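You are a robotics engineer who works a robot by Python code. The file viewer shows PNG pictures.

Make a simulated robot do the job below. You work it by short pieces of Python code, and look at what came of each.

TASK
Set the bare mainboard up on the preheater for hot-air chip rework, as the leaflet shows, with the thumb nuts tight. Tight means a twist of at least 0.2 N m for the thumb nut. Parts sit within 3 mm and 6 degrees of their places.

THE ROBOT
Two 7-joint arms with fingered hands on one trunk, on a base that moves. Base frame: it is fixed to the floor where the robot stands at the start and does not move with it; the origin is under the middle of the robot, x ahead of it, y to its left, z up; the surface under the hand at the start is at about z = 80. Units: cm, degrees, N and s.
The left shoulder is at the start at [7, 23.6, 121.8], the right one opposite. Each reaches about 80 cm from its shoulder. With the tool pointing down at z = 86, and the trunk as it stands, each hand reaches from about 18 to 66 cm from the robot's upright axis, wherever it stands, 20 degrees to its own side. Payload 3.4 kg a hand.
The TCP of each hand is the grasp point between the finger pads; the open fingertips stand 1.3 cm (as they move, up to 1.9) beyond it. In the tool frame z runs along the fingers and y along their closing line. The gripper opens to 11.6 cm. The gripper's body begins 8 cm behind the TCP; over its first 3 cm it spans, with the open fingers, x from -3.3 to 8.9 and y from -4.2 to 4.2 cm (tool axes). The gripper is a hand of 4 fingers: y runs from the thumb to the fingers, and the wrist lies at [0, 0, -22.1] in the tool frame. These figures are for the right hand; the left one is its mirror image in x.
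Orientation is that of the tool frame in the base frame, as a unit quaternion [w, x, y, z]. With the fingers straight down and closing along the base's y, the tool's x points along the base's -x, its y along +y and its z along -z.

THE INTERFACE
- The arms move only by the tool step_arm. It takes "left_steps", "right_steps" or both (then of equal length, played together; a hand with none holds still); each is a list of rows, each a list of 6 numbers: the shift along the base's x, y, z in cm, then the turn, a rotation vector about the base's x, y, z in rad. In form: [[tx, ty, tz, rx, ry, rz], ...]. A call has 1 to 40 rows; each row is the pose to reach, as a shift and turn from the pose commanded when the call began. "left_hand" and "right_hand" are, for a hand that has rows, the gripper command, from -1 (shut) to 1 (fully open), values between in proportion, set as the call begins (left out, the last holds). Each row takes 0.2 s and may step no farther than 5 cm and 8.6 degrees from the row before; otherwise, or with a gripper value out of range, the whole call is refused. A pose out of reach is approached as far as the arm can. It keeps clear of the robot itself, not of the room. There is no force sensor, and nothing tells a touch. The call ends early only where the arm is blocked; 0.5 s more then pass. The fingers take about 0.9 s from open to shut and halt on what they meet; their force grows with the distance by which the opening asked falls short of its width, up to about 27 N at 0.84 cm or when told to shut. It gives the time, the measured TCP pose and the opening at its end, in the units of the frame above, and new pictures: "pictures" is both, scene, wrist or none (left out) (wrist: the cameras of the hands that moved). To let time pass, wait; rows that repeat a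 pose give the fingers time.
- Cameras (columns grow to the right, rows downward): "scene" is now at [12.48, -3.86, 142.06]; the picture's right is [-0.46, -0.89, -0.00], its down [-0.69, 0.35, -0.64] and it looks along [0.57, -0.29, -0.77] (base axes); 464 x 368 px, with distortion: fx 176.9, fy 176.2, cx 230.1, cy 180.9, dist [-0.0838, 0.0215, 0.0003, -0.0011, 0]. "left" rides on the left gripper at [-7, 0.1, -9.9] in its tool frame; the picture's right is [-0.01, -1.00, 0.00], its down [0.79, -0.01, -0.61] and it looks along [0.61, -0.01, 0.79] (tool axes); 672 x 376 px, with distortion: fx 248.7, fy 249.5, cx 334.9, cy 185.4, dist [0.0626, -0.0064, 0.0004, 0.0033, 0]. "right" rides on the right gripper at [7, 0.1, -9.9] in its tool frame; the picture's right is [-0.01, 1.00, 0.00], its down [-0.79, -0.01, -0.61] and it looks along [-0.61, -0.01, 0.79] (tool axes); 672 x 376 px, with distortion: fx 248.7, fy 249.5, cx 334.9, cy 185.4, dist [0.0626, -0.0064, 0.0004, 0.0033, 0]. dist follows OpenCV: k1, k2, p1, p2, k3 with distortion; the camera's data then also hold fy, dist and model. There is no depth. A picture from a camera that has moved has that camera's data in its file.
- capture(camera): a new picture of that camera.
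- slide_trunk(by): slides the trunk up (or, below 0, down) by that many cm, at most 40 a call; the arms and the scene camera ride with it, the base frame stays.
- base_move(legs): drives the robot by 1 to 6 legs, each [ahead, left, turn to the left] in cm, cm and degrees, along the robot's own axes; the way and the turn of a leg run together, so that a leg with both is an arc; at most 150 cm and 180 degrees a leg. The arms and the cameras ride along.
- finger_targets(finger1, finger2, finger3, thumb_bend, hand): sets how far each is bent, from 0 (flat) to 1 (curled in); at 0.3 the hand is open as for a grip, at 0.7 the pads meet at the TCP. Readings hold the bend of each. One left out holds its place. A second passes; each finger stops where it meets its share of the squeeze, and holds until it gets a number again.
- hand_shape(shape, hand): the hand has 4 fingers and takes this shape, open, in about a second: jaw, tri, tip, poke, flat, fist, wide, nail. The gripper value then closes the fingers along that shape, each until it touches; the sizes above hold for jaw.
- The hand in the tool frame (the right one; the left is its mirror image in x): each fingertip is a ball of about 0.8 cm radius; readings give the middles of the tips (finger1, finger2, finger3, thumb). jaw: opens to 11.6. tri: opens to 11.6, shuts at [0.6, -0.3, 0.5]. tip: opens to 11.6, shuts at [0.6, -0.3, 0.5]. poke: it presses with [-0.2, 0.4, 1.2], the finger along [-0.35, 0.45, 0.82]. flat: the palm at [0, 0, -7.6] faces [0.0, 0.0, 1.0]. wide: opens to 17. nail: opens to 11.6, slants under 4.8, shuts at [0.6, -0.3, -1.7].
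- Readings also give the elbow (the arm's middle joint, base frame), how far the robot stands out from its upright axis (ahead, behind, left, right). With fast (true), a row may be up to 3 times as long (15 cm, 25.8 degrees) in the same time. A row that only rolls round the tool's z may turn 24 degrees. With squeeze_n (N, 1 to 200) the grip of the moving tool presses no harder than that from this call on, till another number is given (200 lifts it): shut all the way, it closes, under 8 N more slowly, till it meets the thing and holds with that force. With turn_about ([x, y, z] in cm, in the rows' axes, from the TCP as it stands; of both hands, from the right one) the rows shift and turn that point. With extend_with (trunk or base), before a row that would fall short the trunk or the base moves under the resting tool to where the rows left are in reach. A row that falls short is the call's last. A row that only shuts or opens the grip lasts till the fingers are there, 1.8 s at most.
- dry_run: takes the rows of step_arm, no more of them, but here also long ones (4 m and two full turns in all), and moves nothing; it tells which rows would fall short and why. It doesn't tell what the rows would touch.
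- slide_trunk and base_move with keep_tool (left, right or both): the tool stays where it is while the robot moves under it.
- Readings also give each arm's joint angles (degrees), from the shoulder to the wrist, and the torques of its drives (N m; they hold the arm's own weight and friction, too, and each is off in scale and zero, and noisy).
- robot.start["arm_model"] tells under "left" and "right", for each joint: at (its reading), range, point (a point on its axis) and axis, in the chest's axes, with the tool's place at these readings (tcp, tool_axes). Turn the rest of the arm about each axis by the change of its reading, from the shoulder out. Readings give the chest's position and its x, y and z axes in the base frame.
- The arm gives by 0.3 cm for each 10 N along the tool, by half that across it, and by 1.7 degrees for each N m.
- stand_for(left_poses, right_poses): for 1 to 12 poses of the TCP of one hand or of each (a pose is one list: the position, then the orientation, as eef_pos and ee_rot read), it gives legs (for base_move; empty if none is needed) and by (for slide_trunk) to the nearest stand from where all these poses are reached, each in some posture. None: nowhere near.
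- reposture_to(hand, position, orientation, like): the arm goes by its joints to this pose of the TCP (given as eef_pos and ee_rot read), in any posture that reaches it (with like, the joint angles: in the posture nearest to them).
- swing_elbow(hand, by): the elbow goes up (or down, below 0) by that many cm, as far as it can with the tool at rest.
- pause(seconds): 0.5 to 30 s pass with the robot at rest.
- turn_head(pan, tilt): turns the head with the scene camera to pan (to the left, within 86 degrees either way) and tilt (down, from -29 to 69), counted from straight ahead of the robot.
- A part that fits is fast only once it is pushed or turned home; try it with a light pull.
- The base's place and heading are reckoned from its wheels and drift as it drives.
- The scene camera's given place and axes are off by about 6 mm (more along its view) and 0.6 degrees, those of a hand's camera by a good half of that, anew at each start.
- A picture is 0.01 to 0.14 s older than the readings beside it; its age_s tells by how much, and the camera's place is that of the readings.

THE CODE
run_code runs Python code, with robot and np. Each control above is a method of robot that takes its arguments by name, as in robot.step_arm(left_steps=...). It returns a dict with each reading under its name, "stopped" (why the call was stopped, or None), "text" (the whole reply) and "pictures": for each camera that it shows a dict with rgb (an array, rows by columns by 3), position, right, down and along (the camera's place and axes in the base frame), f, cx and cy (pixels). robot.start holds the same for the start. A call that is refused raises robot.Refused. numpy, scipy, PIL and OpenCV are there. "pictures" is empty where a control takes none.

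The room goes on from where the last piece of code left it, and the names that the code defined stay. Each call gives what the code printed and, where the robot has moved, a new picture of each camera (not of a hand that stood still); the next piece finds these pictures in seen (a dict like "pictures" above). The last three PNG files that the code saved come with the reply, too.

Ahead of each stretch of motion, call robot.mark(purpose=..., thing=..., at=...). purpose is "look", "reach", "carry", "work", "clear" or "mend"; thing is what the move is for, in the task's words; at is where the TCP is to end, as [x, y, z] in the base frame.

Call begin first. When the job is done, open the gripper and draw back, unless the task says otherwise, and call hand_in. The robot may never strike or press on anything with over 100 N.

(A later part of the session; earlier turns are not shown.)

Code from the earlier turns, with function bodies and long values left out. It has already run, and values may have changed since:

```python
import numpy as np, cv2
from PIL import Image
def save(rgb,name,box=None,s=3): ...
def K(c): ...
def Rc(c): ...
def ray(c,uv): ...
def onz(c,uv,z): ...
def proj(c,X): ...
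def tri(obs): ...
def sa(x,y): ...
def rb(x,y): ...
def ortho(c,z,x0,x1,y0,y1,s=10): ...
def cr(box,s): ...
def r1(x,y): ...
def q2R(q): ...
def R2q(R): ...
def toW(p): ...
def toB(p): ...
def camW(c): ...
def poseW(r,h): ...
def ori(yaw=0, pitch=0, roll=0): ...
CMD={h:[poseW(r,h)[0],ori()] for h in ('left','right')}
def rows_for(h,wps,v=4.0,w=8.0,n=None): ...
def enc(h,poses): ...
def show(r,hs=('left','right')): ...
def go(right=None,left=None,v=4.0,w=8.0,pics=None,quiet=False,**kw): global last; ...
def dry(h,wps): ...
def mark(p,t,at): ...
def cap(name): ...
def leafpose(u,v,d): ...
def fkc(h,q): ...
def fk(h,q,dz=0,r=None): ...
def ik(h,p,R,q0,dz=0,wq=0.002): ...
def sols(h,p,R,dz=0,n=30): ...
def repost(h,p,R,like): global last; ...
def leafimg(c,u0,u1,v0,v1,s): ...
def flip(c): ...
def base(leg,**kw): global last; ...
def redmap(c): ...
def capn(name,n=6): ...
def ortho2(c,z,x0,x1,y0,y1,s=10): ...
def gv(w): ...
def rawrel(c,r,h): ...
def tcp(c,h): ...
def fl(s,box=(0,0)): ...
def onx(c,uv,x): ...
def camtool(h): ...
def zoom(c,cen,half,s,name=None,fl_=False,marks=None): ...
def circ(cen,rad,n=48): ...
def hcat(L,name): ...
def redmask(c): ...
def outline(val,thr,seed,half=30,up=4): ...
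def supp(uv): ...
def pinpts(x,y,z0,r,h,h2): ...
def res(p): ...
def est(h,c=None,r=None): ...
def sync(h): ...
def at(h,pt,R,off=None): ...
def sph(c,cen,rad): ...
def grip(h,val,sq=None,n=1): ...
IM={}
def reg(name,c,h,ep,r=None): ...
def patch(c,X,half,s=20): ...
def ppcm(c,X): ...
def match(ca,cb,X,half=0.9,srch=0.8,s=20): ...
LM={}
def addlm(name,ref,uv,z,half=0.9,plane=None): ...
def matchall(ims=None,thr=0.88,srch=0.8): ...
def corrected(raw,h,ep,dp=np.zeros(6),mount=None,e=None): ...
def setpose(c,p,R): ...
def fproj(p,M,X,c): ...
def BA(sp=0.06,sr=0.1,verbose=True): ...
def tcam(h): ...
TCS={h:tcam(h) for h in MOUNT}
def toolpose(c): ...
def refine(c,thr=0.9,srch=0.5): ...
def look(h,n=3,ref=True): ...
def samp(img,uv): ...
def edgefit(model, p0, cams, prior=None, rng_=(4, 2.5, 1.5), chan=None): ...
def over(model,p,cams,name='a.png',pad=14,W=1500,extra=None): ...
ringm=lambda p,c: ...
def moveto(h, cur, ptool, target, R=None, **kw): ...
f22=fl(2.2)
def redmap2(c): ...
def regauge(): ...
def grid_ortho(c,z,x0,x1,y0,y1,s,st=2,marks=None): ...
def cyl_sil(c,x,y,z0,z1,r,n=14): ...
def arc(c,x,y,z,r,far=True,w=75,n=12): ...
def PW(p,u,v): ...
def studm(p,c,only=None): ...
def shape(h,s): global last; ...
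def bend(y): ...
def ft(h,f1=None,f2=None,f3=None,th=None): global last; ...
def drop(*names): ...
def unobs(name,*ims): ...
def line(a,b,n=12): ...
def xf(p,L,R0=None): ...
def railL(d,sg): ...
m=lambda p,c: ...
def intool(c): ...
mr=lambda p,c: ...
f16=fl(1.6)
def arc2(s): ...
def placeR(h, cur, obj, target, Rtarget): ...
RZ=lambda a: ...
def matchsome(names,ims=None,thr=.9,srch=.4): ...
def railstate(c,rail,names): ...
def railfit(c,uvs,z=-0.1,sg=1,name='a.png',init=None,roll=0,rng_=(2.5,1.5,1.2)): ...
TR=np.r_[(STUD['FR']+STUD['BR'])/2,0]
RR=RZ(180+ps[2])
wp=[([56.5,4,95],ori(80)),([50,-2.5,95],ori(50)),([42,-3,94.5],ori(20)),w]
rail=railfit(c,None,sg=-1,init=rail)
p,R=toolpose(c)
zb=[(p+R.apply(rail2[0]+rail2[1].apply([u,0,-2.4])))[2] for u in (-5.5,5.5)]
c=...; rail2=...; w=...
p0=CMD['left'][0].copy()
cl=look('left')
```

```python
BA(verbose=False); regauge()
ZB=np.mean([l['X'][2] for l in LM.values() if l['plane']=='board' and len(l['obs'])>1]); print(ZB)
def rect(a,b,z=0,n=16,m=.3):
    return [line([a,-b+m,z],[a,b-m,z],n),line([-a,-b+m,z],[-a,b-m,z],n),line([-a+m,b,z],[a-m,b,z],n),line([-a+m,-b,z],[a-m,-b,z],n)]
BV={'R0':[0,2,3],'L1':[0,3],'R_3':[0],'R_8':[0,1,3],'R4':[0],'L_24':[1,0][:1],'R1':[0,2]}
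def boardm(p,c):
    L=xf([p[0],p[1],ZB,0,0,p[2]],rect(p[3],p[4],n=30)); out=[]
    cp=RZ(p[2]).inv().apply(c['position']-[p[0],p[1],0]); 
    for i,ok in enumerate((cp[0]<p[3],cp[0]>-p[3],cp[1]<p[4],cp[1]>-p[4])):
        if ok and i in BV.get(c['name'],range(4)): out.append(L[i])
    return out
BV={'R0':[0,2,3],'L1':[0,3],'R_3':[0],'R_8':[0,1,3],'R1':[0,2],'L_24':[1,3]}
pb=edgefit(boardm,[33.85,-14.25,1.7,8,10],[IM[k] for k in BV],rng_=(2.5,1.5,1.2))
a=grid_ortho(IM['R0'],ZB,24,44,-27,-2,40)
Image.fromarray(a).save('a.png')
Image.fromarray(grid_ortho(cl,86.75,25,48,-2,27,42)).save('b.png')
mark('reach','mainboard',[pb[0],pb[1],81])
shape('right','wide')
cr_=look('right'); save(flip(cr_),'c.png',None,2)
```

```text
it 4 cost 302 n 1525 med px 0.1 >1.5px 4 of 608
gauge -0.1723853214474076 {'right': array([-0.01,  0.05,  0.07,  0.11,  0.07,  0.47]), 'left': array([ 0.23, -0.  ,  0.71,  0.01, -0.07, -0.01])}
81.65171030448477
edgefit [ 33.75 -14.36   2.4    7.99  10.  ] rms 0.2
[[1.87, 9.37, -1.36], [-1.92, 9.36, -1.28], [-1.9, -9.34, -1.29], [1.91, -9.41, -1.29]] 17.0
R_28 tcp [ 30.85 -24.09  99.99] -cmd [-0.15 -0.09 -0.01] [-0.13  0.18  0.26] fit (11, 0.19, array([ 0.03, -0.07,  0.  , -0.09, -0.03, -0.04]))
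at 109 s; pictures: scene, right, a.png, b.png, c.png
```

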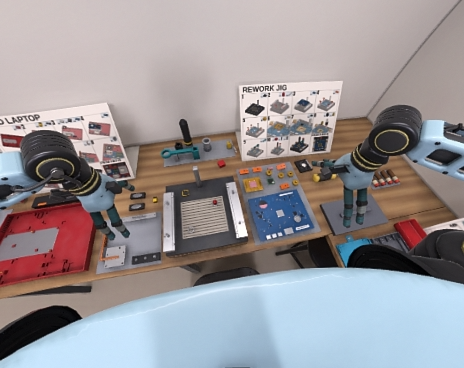

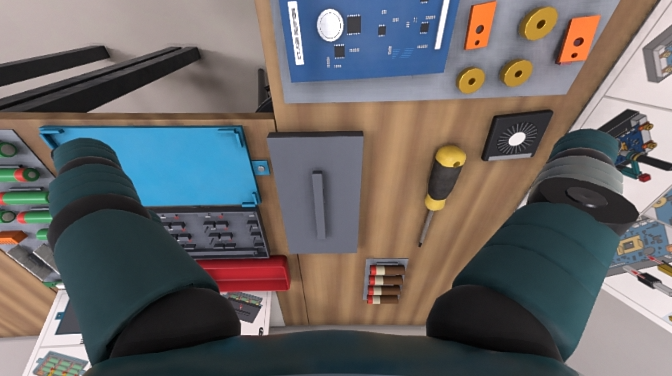

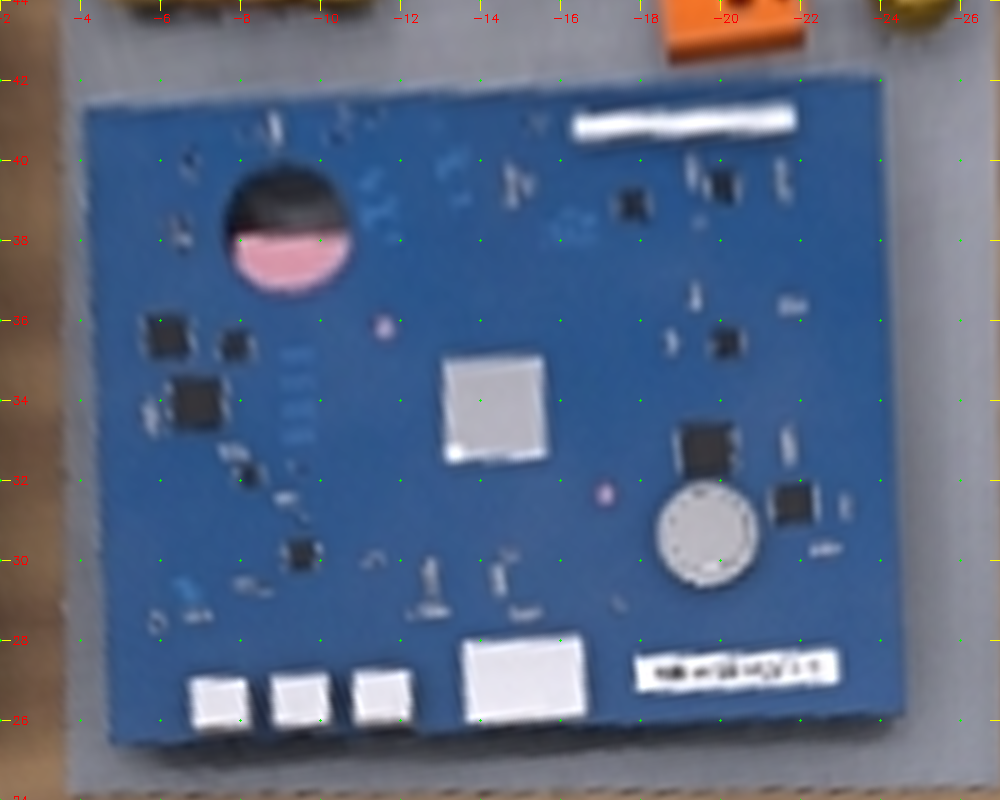

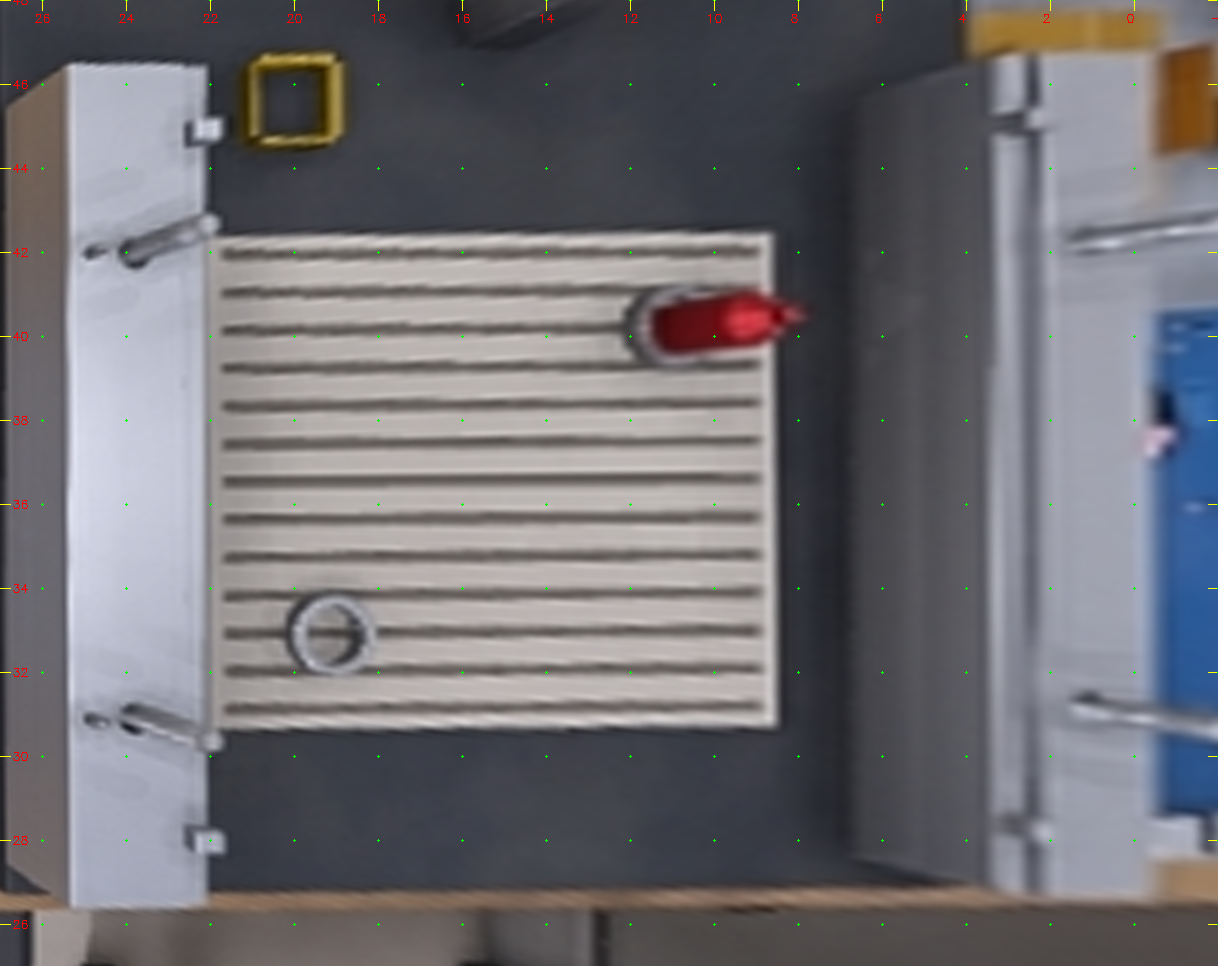

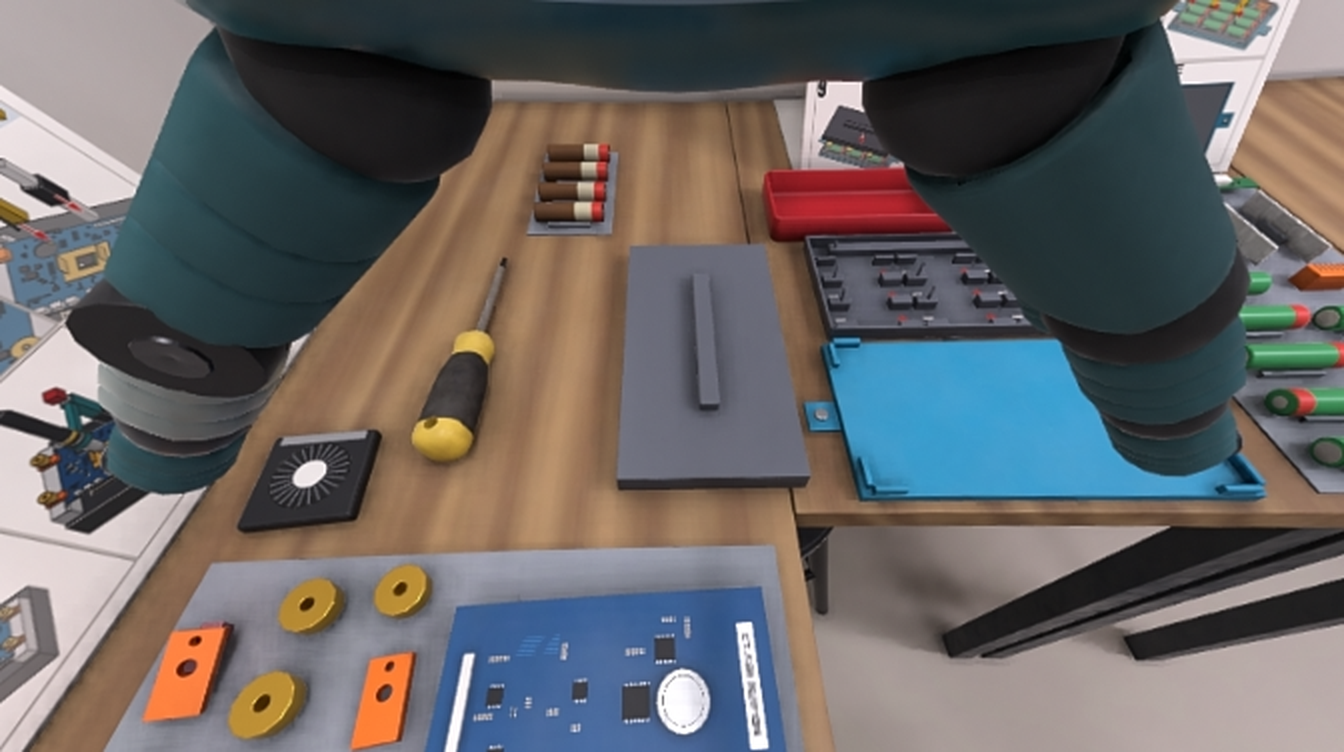

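```python
TC=TCS['right']; print('PIP',onx(TC,fl(2)(168,355),3.25))
Rb_=ori(-90+pb[2]); G=np.array([pb[0]-0.08,pb[1],80.0])
w=moveto('right',cr_,np.zeros(3),G+[0,0,5],Rb_)
wp=[([34,-19,94],ori(-89)),w]
dry('right',wp+[(G,Rb_)])
r=go(right=wp,v=3.5)
c=look('right'); save(flip(c),'a.png',None,2.2); print(r['right_fingertips'])
```

```text
PIP [[ 3.25  5.39 -5.54]]
every row is in reach
right fingertips at the last pose, as now bent (base frame): [[60.7, -29.8, 81.2], [60.3, -33.6, 81.2], [41.7, -31.4, 81.2], [42.0, -27.7, 81.2]]
right pos [ 33.73 -14.03  85.05] err [-0.09  0.24  0.04] rot err [0.11 0.11 0.07] w 17.01 bend [0.0, 0.0, 0.0, 0.0] J [52.9, 69.3, -83.9, 131.1, 61.0, -77.1, 62.1]
R_29 tcp [ 33.88 -14.11  85.08] -cmd [0.06 0.16 0.07] [ 0.09  0.27 -0.1 ] fit (6, 0.37, array([-0.  , -0.06, -0.01, -0.05,  0.02, -0.03]))
[[1.9, 9.39, -1.39], [-1.9, 9.52, -1.18], [-1.87, -9.4, -1.39], [1.94, -9.49, -1.39]]
at 110 s; pictures: scene, right, a.png
```

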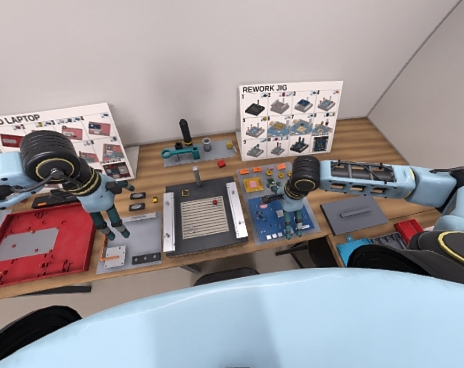

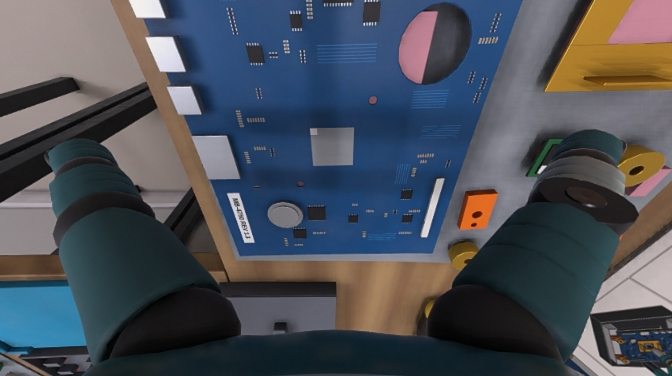

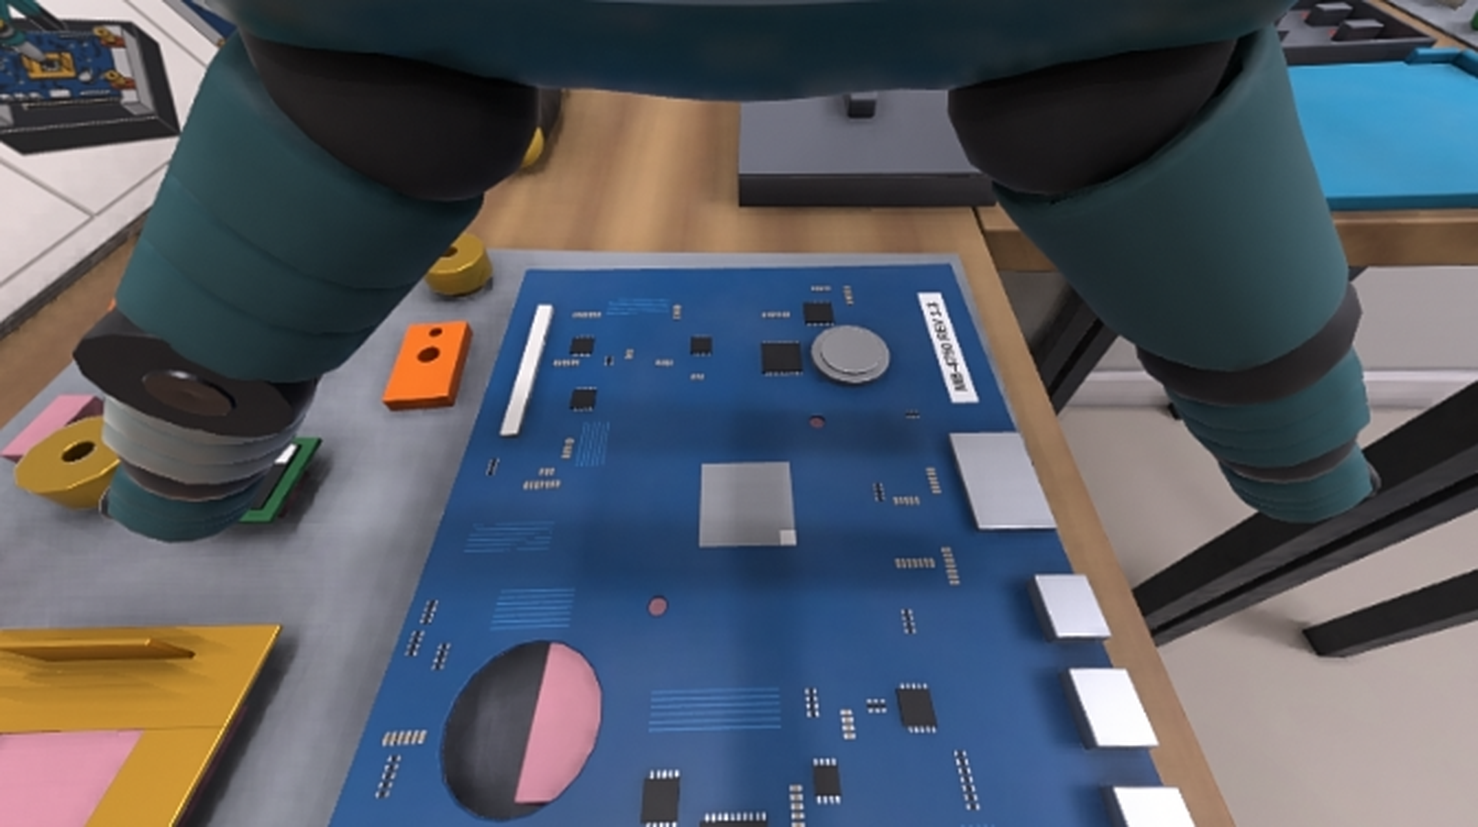

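```python
G=np.r_[np.array(pb[:2])+RZ(pb[2]).apply([-0.12,-0.45,0])[:2],80.5]
w=moveto('right',c,np.zeros(3),G,Rb_)
r=go(right=[(w[0]+[0,0,1.5],w[1],2),(w[0],w[1],0.6)])
c=look('right'); Bpre=c; save(flip(c),'a.png',None,2.2); print(r['right_fingertips'])
```

```text
right pos [ 33.4  -15.08  80.46] err [-0.2  -0.11  0.03] rot err [-0.07  0.25  0.12] w 17.01 bend [0.0, 0.0, 0.0, 0.0] J [49.8, 67.5, -88.7, 125.5, 55.2, -70.9, 61.0]
R_30 tcp [ 33.38 -14.98  80.46] -cmd [-0.21 -0.01  0.02] [-0.13  0.31  0.09] fit (3, 0.55, array([-0.07, -0.  , -0.07,  0.03,  0.07, -0.09]))
[[1.9, 9.39, -1.39], [-1.91, 9.52, -1.43], [-1.87, -9.4, -1.39], [1.94, -9.49, -1.39]]
at 112 s; pictures: scene, right, a.png
```

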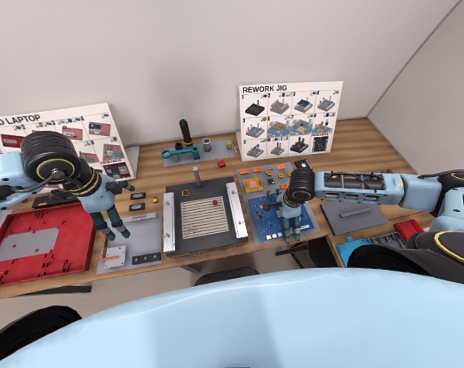

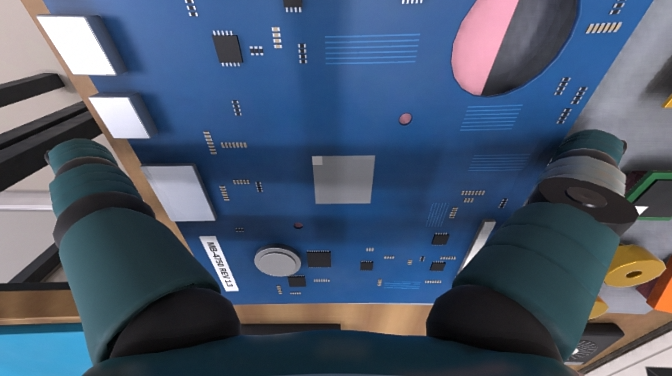

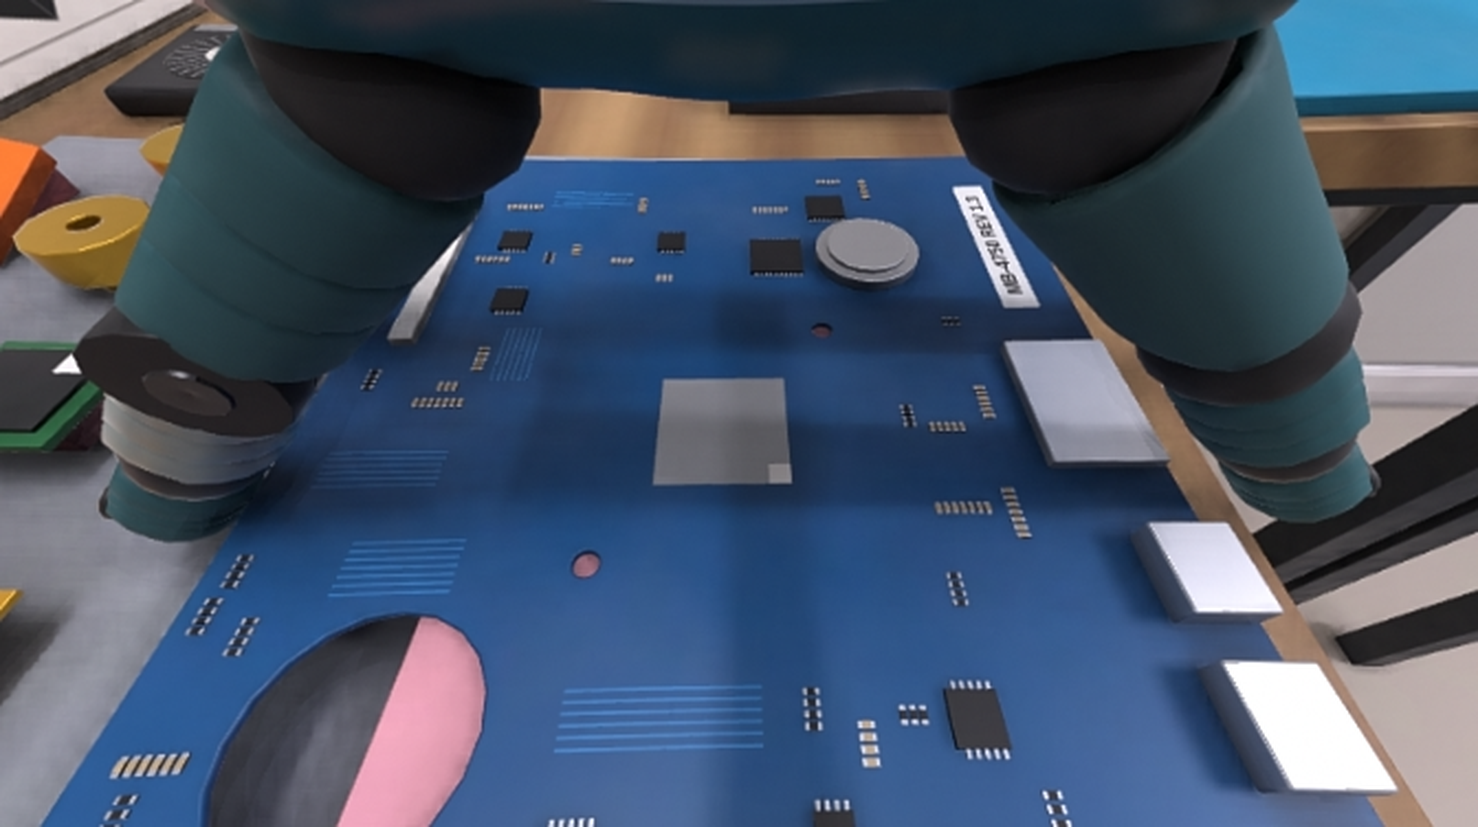

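```python
drop(*[n for n in LM if n in ('bBL','bFR','pad','label','coin','bc1','bc2','bc3') or n in ['b%d'%i for i in range(6)]])
p0=CMD['right'][0]+[0.25,0,0]
r=go(right=[(p0,None),(p0,None)],right_hand=-1,squeeze_n=15); print(r['right_fingertips'],r['right_joint torques'])
Bg=look('right')
mark('carry','mainboard',[36.6,12.2,85.7])
r=go(right=[(p0+[0,0,1.2],None,0.4)]); print(r['right_fingertips'],r['right_joint torques'])
c=look('right'); save(flip(Bg),'a.png',None,1.6); save(flip(c),'b.png',None,1.6)
```

```text
right pos [ 33.52 -14.9   80.51] err [-0.32  0.08  0.08] rot err [0.01 0.18 0.12] w 15.95 bend [0.03, 0.03, 0.05, 0.22] J [50.0, 67.3, -88.4, 125.3, 55.5, -71.2, 60.8]
[[1.94, 8.98, -0.9], [-1.84, 8.96, -0.94], [-1.86, -8.81, -0.88], [1.91, -8.81, -0.91]] [6.43, 2.83, 3.31, 1.82, 0.04, 0.15, 0.02]
R_31 tcp [ 33.56 -14.86  80.61] -cmd [-0.28  0.12  0.18] [-0.03  0.26  0.07] fit (1, 1.11, array([-0.06, -0.09,  0.01, -0.04,  0.02, -0.1 ]))
right pos [ 33.65 -14.92  81.6 ] err [-0.19  0.06 -0.03] rot err [-0.09  0.41  0.12] w 15.56 bend [0.1, 0.09, 0.1, 0.25] J [50.7, 68.0, -87.6, 126.6, 56.7, -72.5, 60.9]
[[1.88, 8.36, -0.68], [-1.84, 8.45, -0.6], [-1.98, -8.41, -0.7], [1.84, -8.46, -0.71]] [7.0, 3.49, 3.9, 2.7, 0.1, 0.1, 0.0]
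R_32 tcp [ 33.7  -14.87  81.58] -cmd [-0.15  0.1  -0.06] [-0.19  0.33  0.1 ] fit (1, 0.38, array([-0.01, -0.04,  0.03, -0.05, -0.03, -0.05]))
at 114 s; pictures: scene, right, a.png, b.png
```

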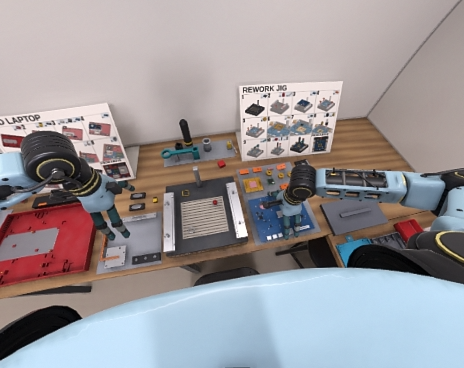

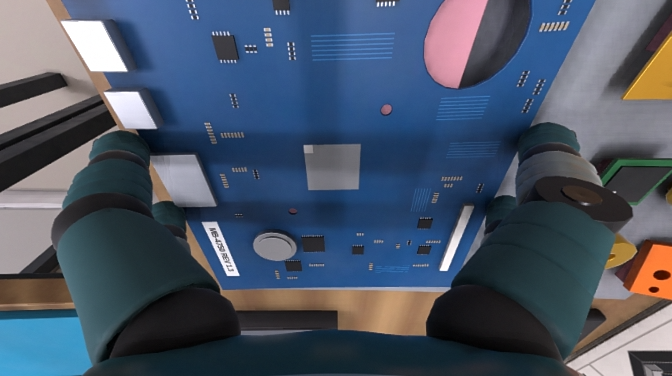

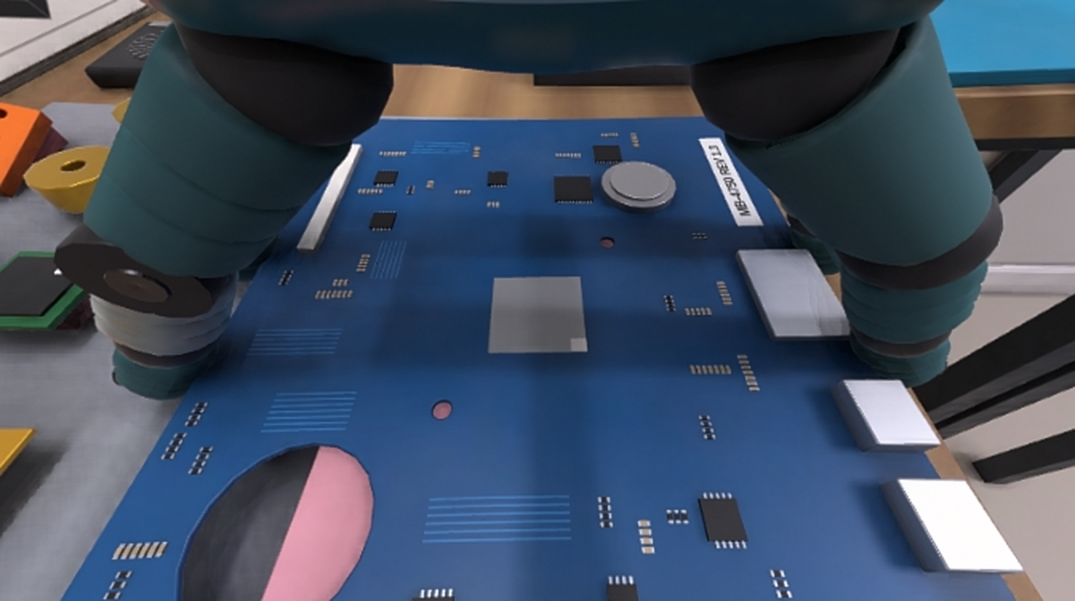

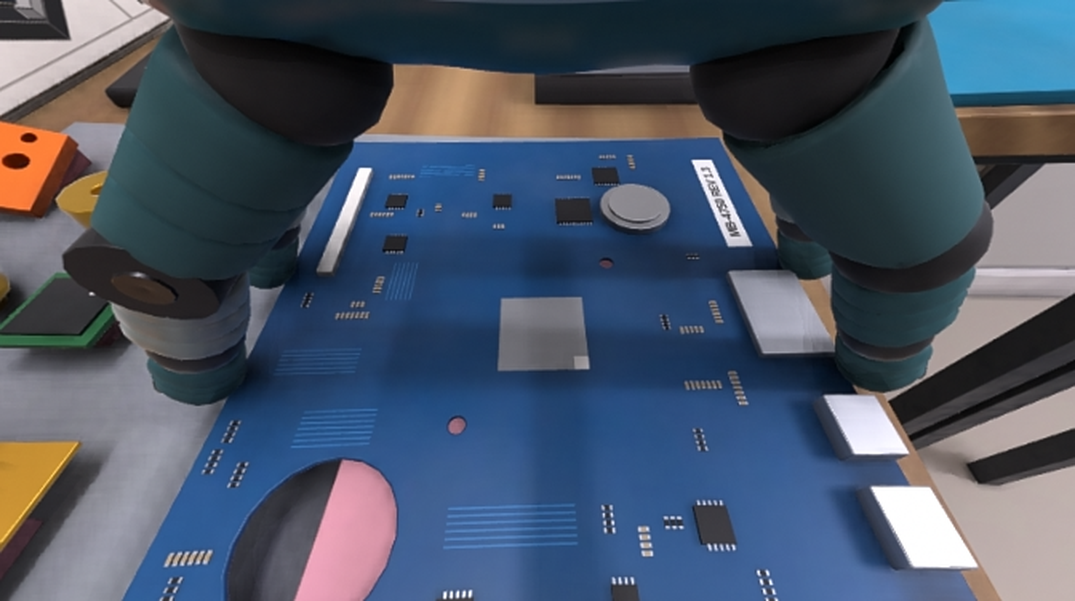

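```python
mark('mend','mainboard',[31.2,-11.4,82])
p0=CMD['right'][0].copy()
r=go(right=[(p0+[0,0,0.6],None),(p0+[0,0,2.5],None),([31.4,-11.4,86],None)],right_hand=1,v=2.5)
ft('right',0.245,0.0,0.255,0.255)
c=look('right')
pb2=edgefit(lambda p,c: xf([p[0],p[1],ZB,0,0,p[2]],[circ([4.76,4.96,0],1.6),*rect(1.27,1.27),line([8,-9.5,0],[8,-2,0]),line([-7.5,-10,0],[7.5,-10,0])]),pb[:3],[c])
bm=lambda p,c: xf([p[0],p[1],ZB,0,0,p[2]],[circ([4.76,4.96,0],1.6),*rect(1.27,1.27),*rect(8,10)])
zoom(c,(336,188),(336,188),2,'a.png',marks=[(proj(c,L),(0,255,0),'l') for L in bm(pb2,c)]);
```

```text
right pos [ 31.13 -11.19  85.91] err [-0.27  0.21 -0.09] rot err [-0.07  0.25  0.12] w 16.87 bend [0.0, 0.0, 0.0, 0.0] J [52.5, 65.9, -85.2, 136.5, 57.7, -81.2, 69.7]
None [[1.84, 7.32, 0.15], [-1.92, 9.39, -1.3], [-1.9, -7.09, 0.19], [1.91, -7.11, 0.18]] [0.23, 0.0, 0.25, 0.25] 12.87
R_33 tcp [ 31.07 -11.23  85.96] -cmd [-0.33  0.17 -0.04] [-0.15  0.31  0.17] fit (1, 0.3, array([-0.01, -0.05,  0.02, -0.04, -0.01, -0.05]))
edgefit [ 33.46 -14.37   3.03] rms 0.43
a.png origin 0 0 scale 2
at 117 s; pictures: scene, right, a.png
```

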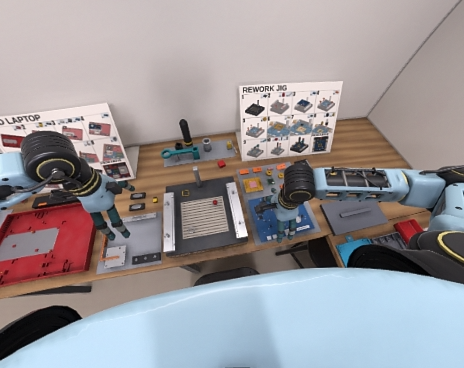

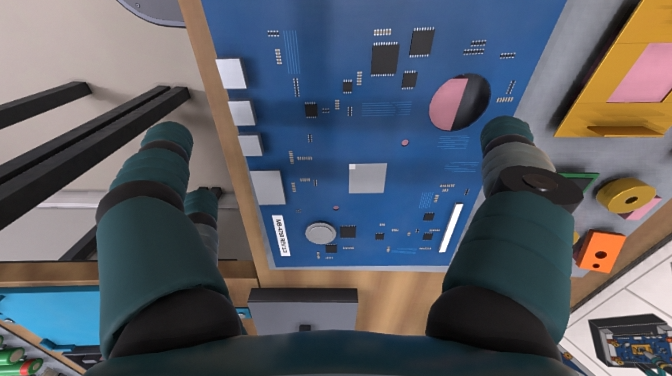

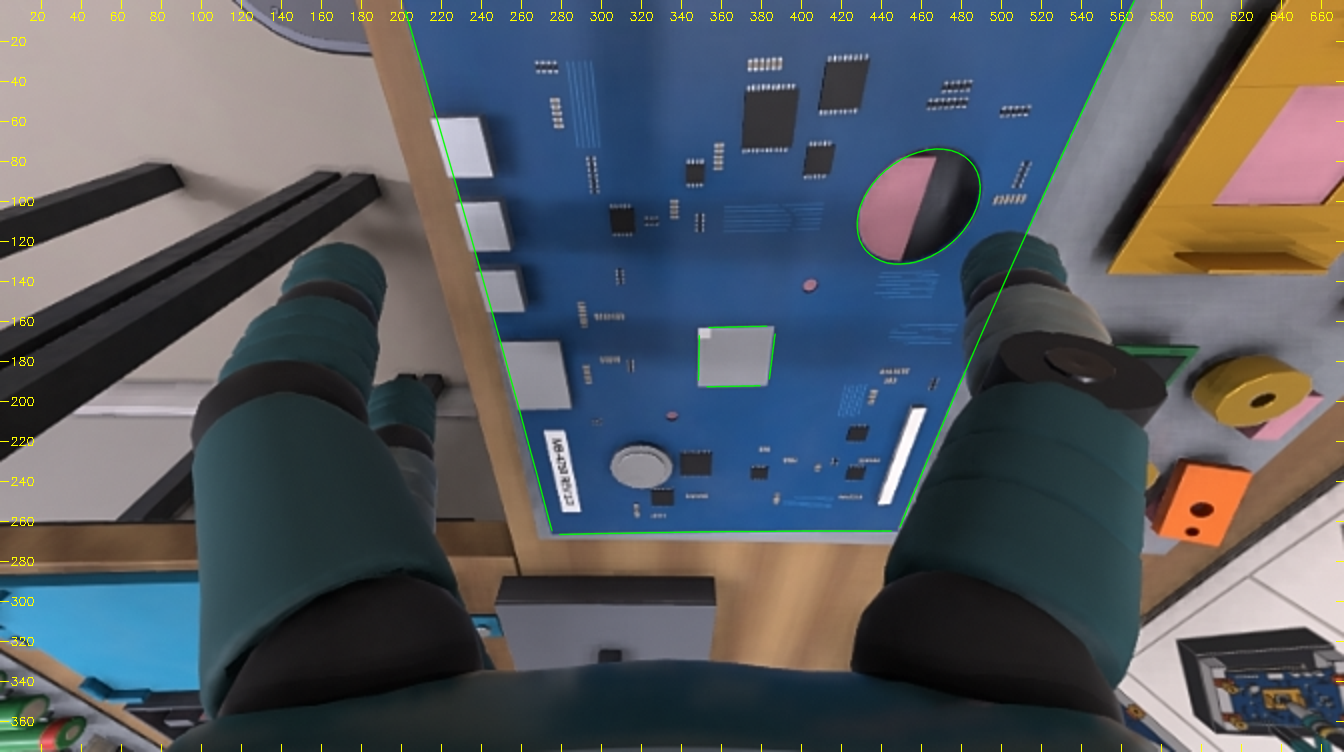

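```python
print('foam edge',onz(c,[(467,79),(450,130)],81.48))
ft('right',0.0,0.0,0.31,0.31)
pb=np.r_[pb2,8,10]; Rb_=ori(-90+pb[2])
def BW(u,v,z,p=None):
    p=pb if p is None else p; return np.r_[PW(p,u,v),z]
w0=moveto('right',c,np.zeros(3),BW(-3.1,3.06,81.9),Rb_); w1=moveto('right',c,np.zeros(3),BW(-0.35,3.06,81.9),Rb_)
mark('work','mainboard',BW(-0.35,3.06,81.9))
r=go(right=[(w0[0],w0[1],1.5),(w1[0],w1[1],0.5)])
c=look('right')
def bmod(p,c): return xf([p[0],p[1],ZB,0,0,p[2]],[circ([4.76,4.96,0],1.6),*rect(1.27,1.27),line([8,-9.5,0],[8,-4,0]),line([8,5,0],[8,9,0]),line([-6.5,-10,0],[7.5,-10,0])])
save(flip(c),'a.png',None,2.2)
```

```text
foam edge [[ 38.05  -7.86  81.48]
 [ 38.11 -10.75  81.48]]
None [[1.87, 9.25, -1.08], [-1.92, 9.39, -1.3], [-1.87, -6.46, 0.43], [1.98, -6.51, 0.42]] [0.01, 0.0, 0.31, 0.31] 14.23
right pos [ 33.1  -11.45  81.89] err [-0.18  0.05 -0.05] rot err [0.04 0.01 0.32] w 14.28 bend [0.0, 0.0, 0.31, 0.31] J [52.0, 62.8, -89.0, 128.2, 55.0, -75.4, 66.5]
R_34 tcp [ 33.15 -11.49  81.89] -cmd [-0.12  0.01 -0.04] [ 0.17 -0.06  0.14] fit (1, 0.69, array([-0.04, -0.09,  0.03, -0.05, -0.01, -0.09]))
at 121 s; pictures: scene, right, a.png
```

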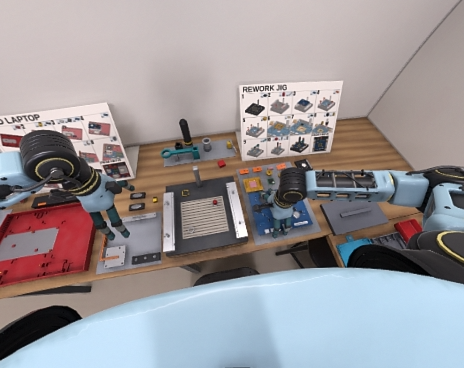

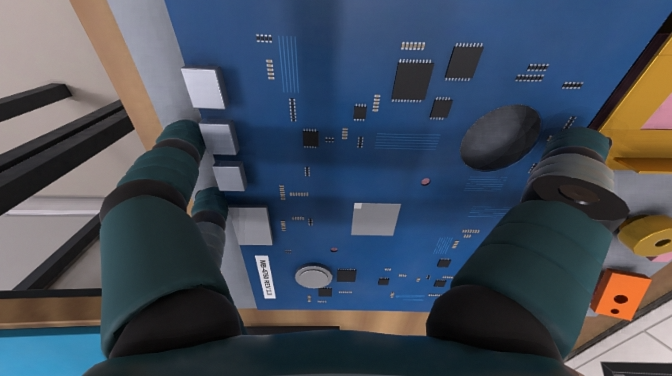

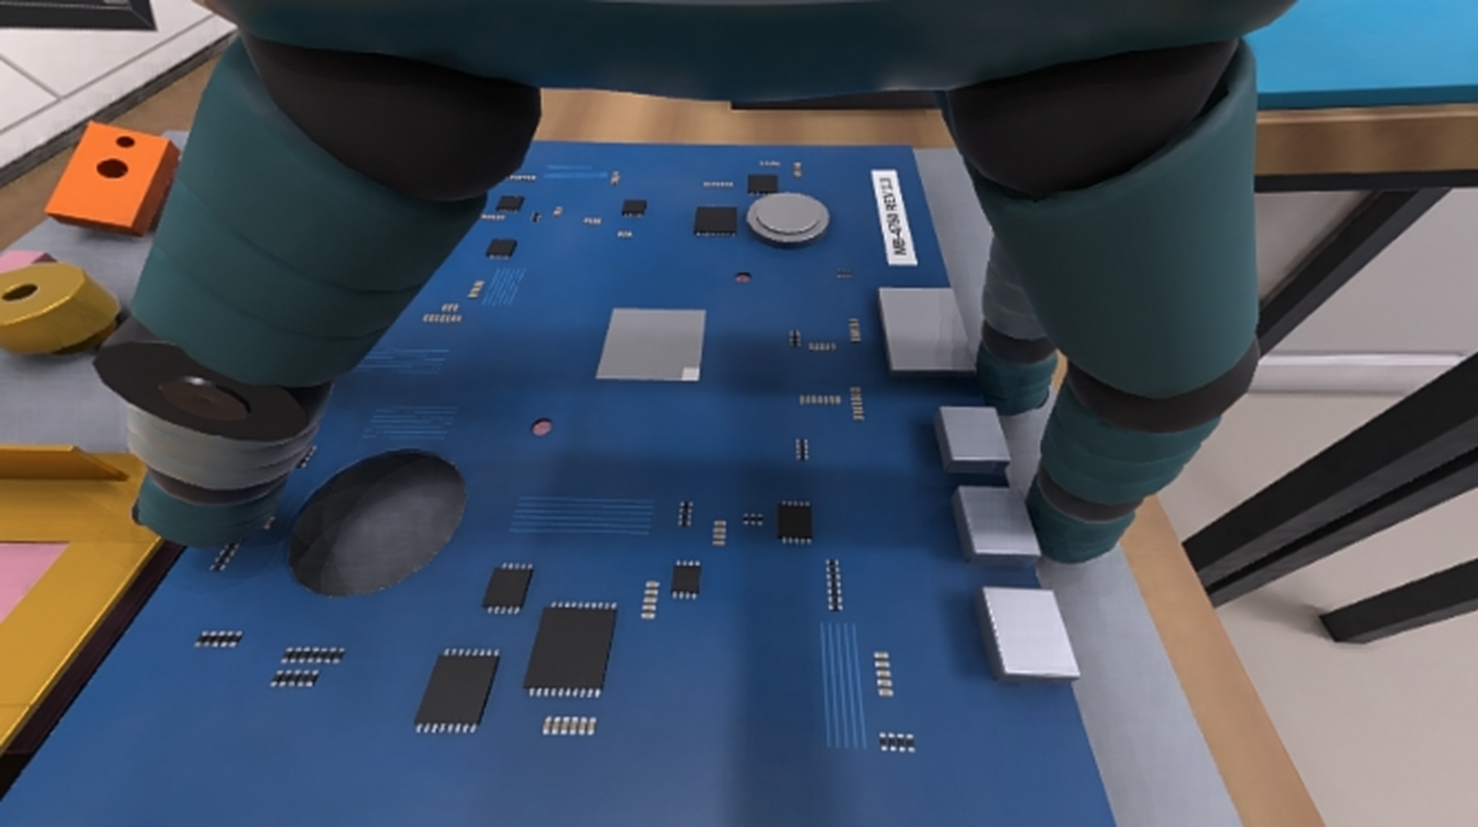

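```python
X=onz(c,f22(652,343),ZB)[0]
pb2=edgefit(bmod,[X[0],X[1],2.0],[c]); pb=np.r_[pb2,8,10]
p,R=toolpose(c); print('hole in tool',R.inv().apply(BW(4.76,4.96,ZB)-p))
ft('right',0.385,None,0.36,0.36)
Bg=look('right')
mark('carry','mainboard',[34.2,15.8,87])
p0=CMD['right'][0].copy()
r=go(right=[(p0+[0,0,1.2],None,0.4)]); print(r['right_fingertips'],r['right_joint torques'])
c=look('right'); save(flip(Bg),'a.png',None,1.6); save(flip(c),'b.png',None,1.6)
```

```text
edgefit [ 35.53 -14.53   0.15] rms 0.37
hole in tool [1.56 7.21 0.3 ]
None [[1.83, 7.56, 0.05], [-1.92, 9.39, -1.3], [-1.9, -5.8, 0.42], [1.9, -5.71, 0.39]] [0.19, 0.0, 0.36, 0.37] 11.84
R_35 tcp [ 33.14 -11.48  81.9 ] -cmd [-0.14  0.02 -0.03] [ 0.19 -0.12  0.16] fit (1, 0.62, array([-0.03, -0.08,  0.03, -0.05, -0.01, -0.09]))
right pos [ 33.09 -11.35  83.  ] err [-0.19  0.15 -0.14] rot err [0.2  0.02 0.16] w 10.2 bend [0.34, 0.0, 0.37, 0.37] J [52.9, 63.5, -88.1, 129.7, 56.3, -76.7, 66.6]
[[1.94, 5.96, 0.49], [-1.92, 9.39, -1.3], [-1.89, -5.49, 0.52], [1.9, -5.71, 0.39]] [7.97, 2.4, 4.41, 2.92, 0.09, -0.03, 0.0]
R_36 tcp [ 33.2  -11.41  83.09] -cmd [-0.08  0.09 -0.04] [ 0.15 -0.02  0.15] fit (1, 0.39, array([-0.05, -0.07, -0.01, -0.03,  0.04, -0.08]))
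at 123 s; pictures: scene, right, a.png, b.png
```

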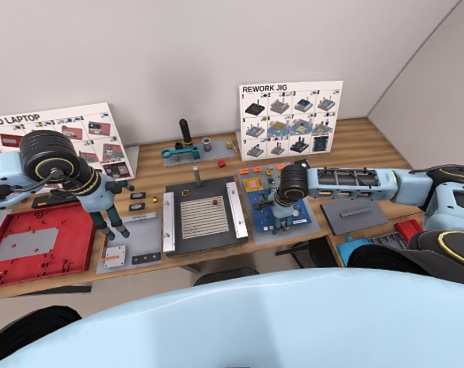

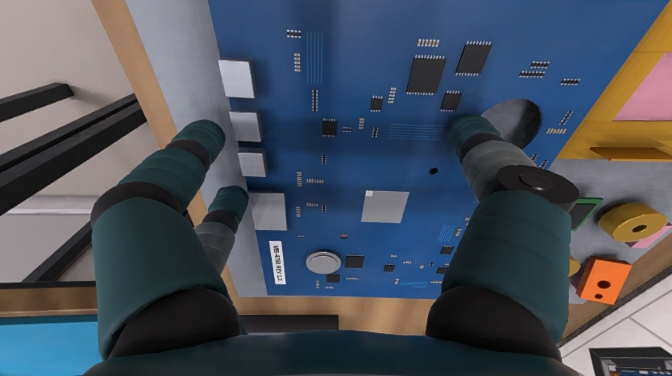

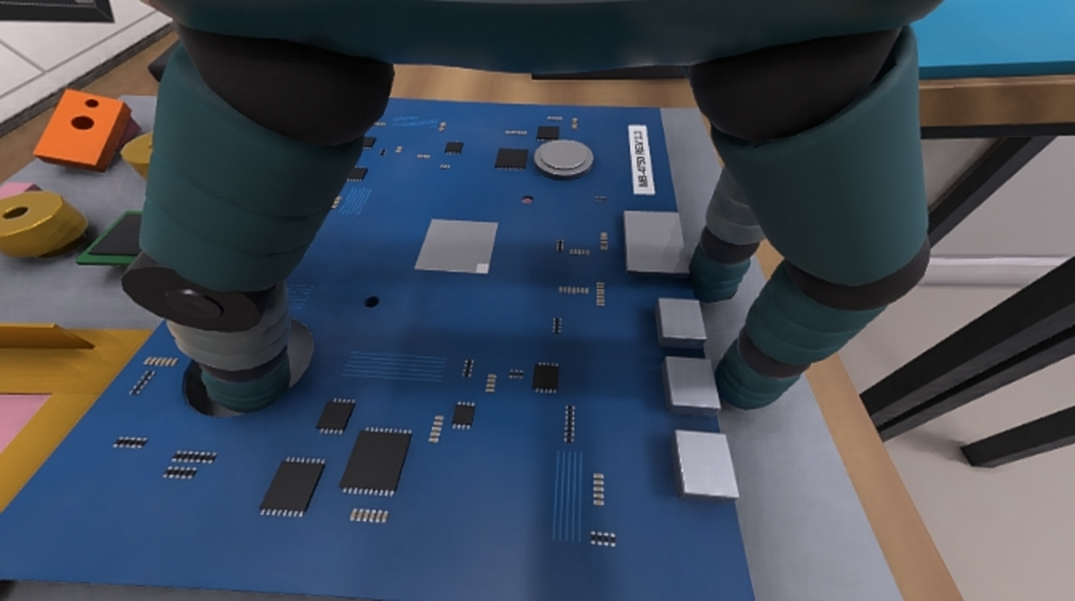

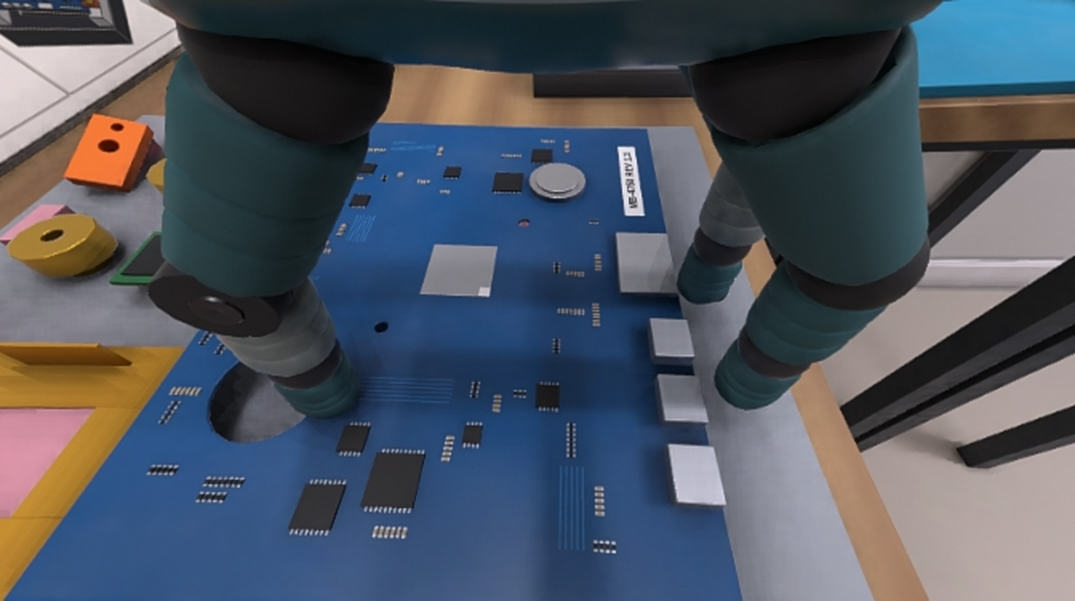

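```python
X=onz(c,f16(459,270),ZB)[0]
def bmod2(p,c): return xf([p[0],p[1],ZB,0,0,p[2]],[circ([4.76,4.96,0],1.6)[:16],circ([4.76,4.96,0],1.6)[36:],*rect(1.27,1.27),line([8,5,0],[8,9,0]),line([-7.5,-10,0],[3,-10,0]),line([-8,-9.5,0],[-8,-4,0])])
pb2=edgefit(bmod2,[X[0],X[1],-2.0],[c],rng_=(6,4,2.5,1.5)); pb=np.r_[pb2,8,10]
zoom(c,(336,188),(336,188),2,'a.png',marks=[(proj(c,L),(0,255,0),'l') for L in bm(pb2,c)]);
```

```text
edgefit [ 36.32 -14.55  -0.97] rms 0.3
a.png origin 0 0 scale 2
at 123 s; pictures: a.png
```

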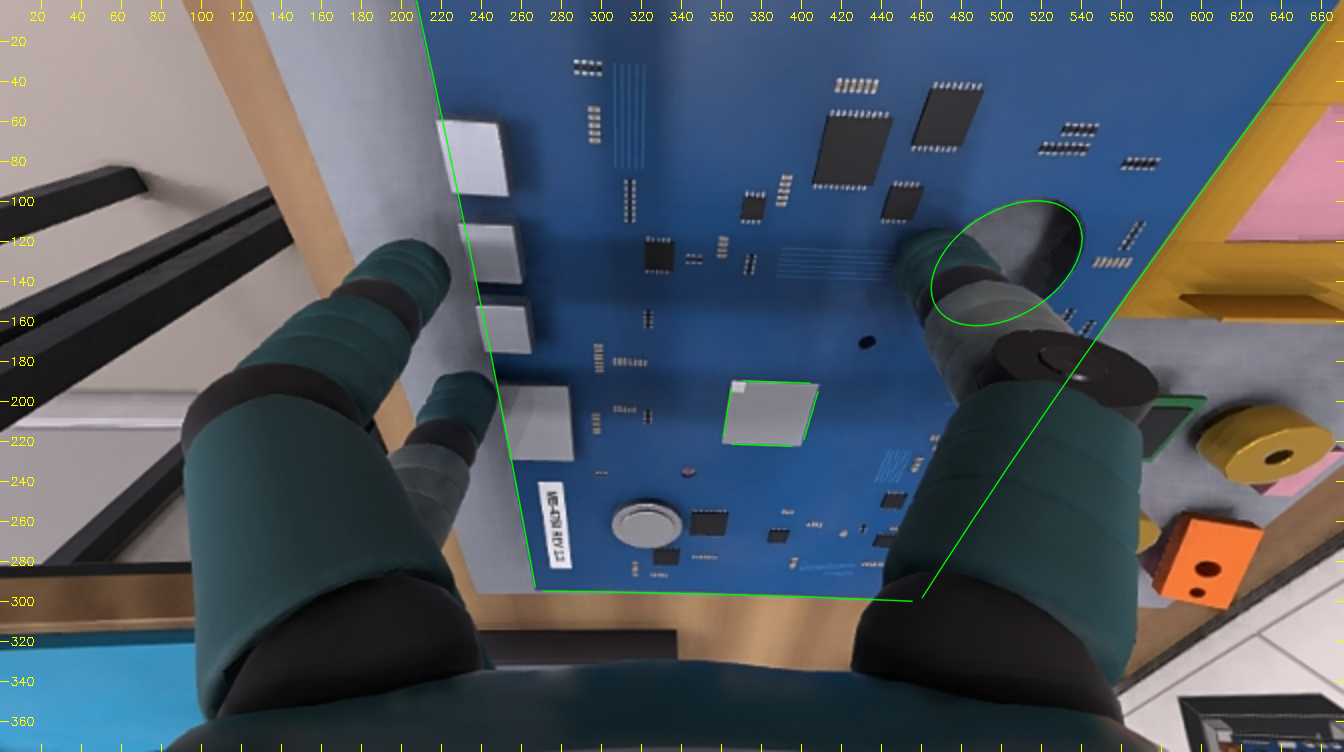

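```python
mark('mend','mainboard',BW(-2.35,3.06,81.7))
ft('right',0.275,None,0.265,0.265)
Rb_=ori(-90+pb[2])
w=moveto('right',c,np.zeros(3),BW(-2.35,3.06,81.7),Rb_)
r=go(right=[(w[0]+[0,0,1.3],w[1],1.0),(w[0],w[1],0.5)])
c=look('right'); print(r['right_fingertips']); p,R=toolpose(c); print('hole in tool',R.inv().apply(BW(4.76,4.96,ZB)-p))
zoom(c,(336,188),(336,188),2,'a.png',marks=[(proj(c,L),(0,255,0),'l') for L in bm(pb2,c)]);
```

```text
None [[1.9, 6.84, 0.44], [-1.92, 9.39, -1.3], [-1.95, -6.62, 0.33], [1.89, -7.03, 0.28]] [0.28, 0.0, 0.3, 0.26] 12.35
right pos [ 33.93 -11.53  81.8 ] err [-0.17  0.01  0.06] rot err [-0.11  0.2   0.65] w 12.35 bend [0.28, 0.0, 0.26, 0.26] J [51.8, 61.4, -87.9, 126.0, 56.2, -76.2, 68.9]
R_37 tcp [ 33.79 -11.45  81.81] -cmd [-0.31  0.09  0.06] [-0.13  0.38  0.51] fit (1, 0.17, array([ 0.03,  0.03,  0.  ,  0.01, -0.01,  0.04]))
[[1.9, 6.84, 0.44], [-1.92, 9.39, -1.3], [-1.87, -7.01, 0.33], [1.89, -7.03, 0.28]]
hole in tool [1.86 7.35 0.09]
a.png origin 0 0 scale 2
at 126 s; pictures: scene, right, a.png
```

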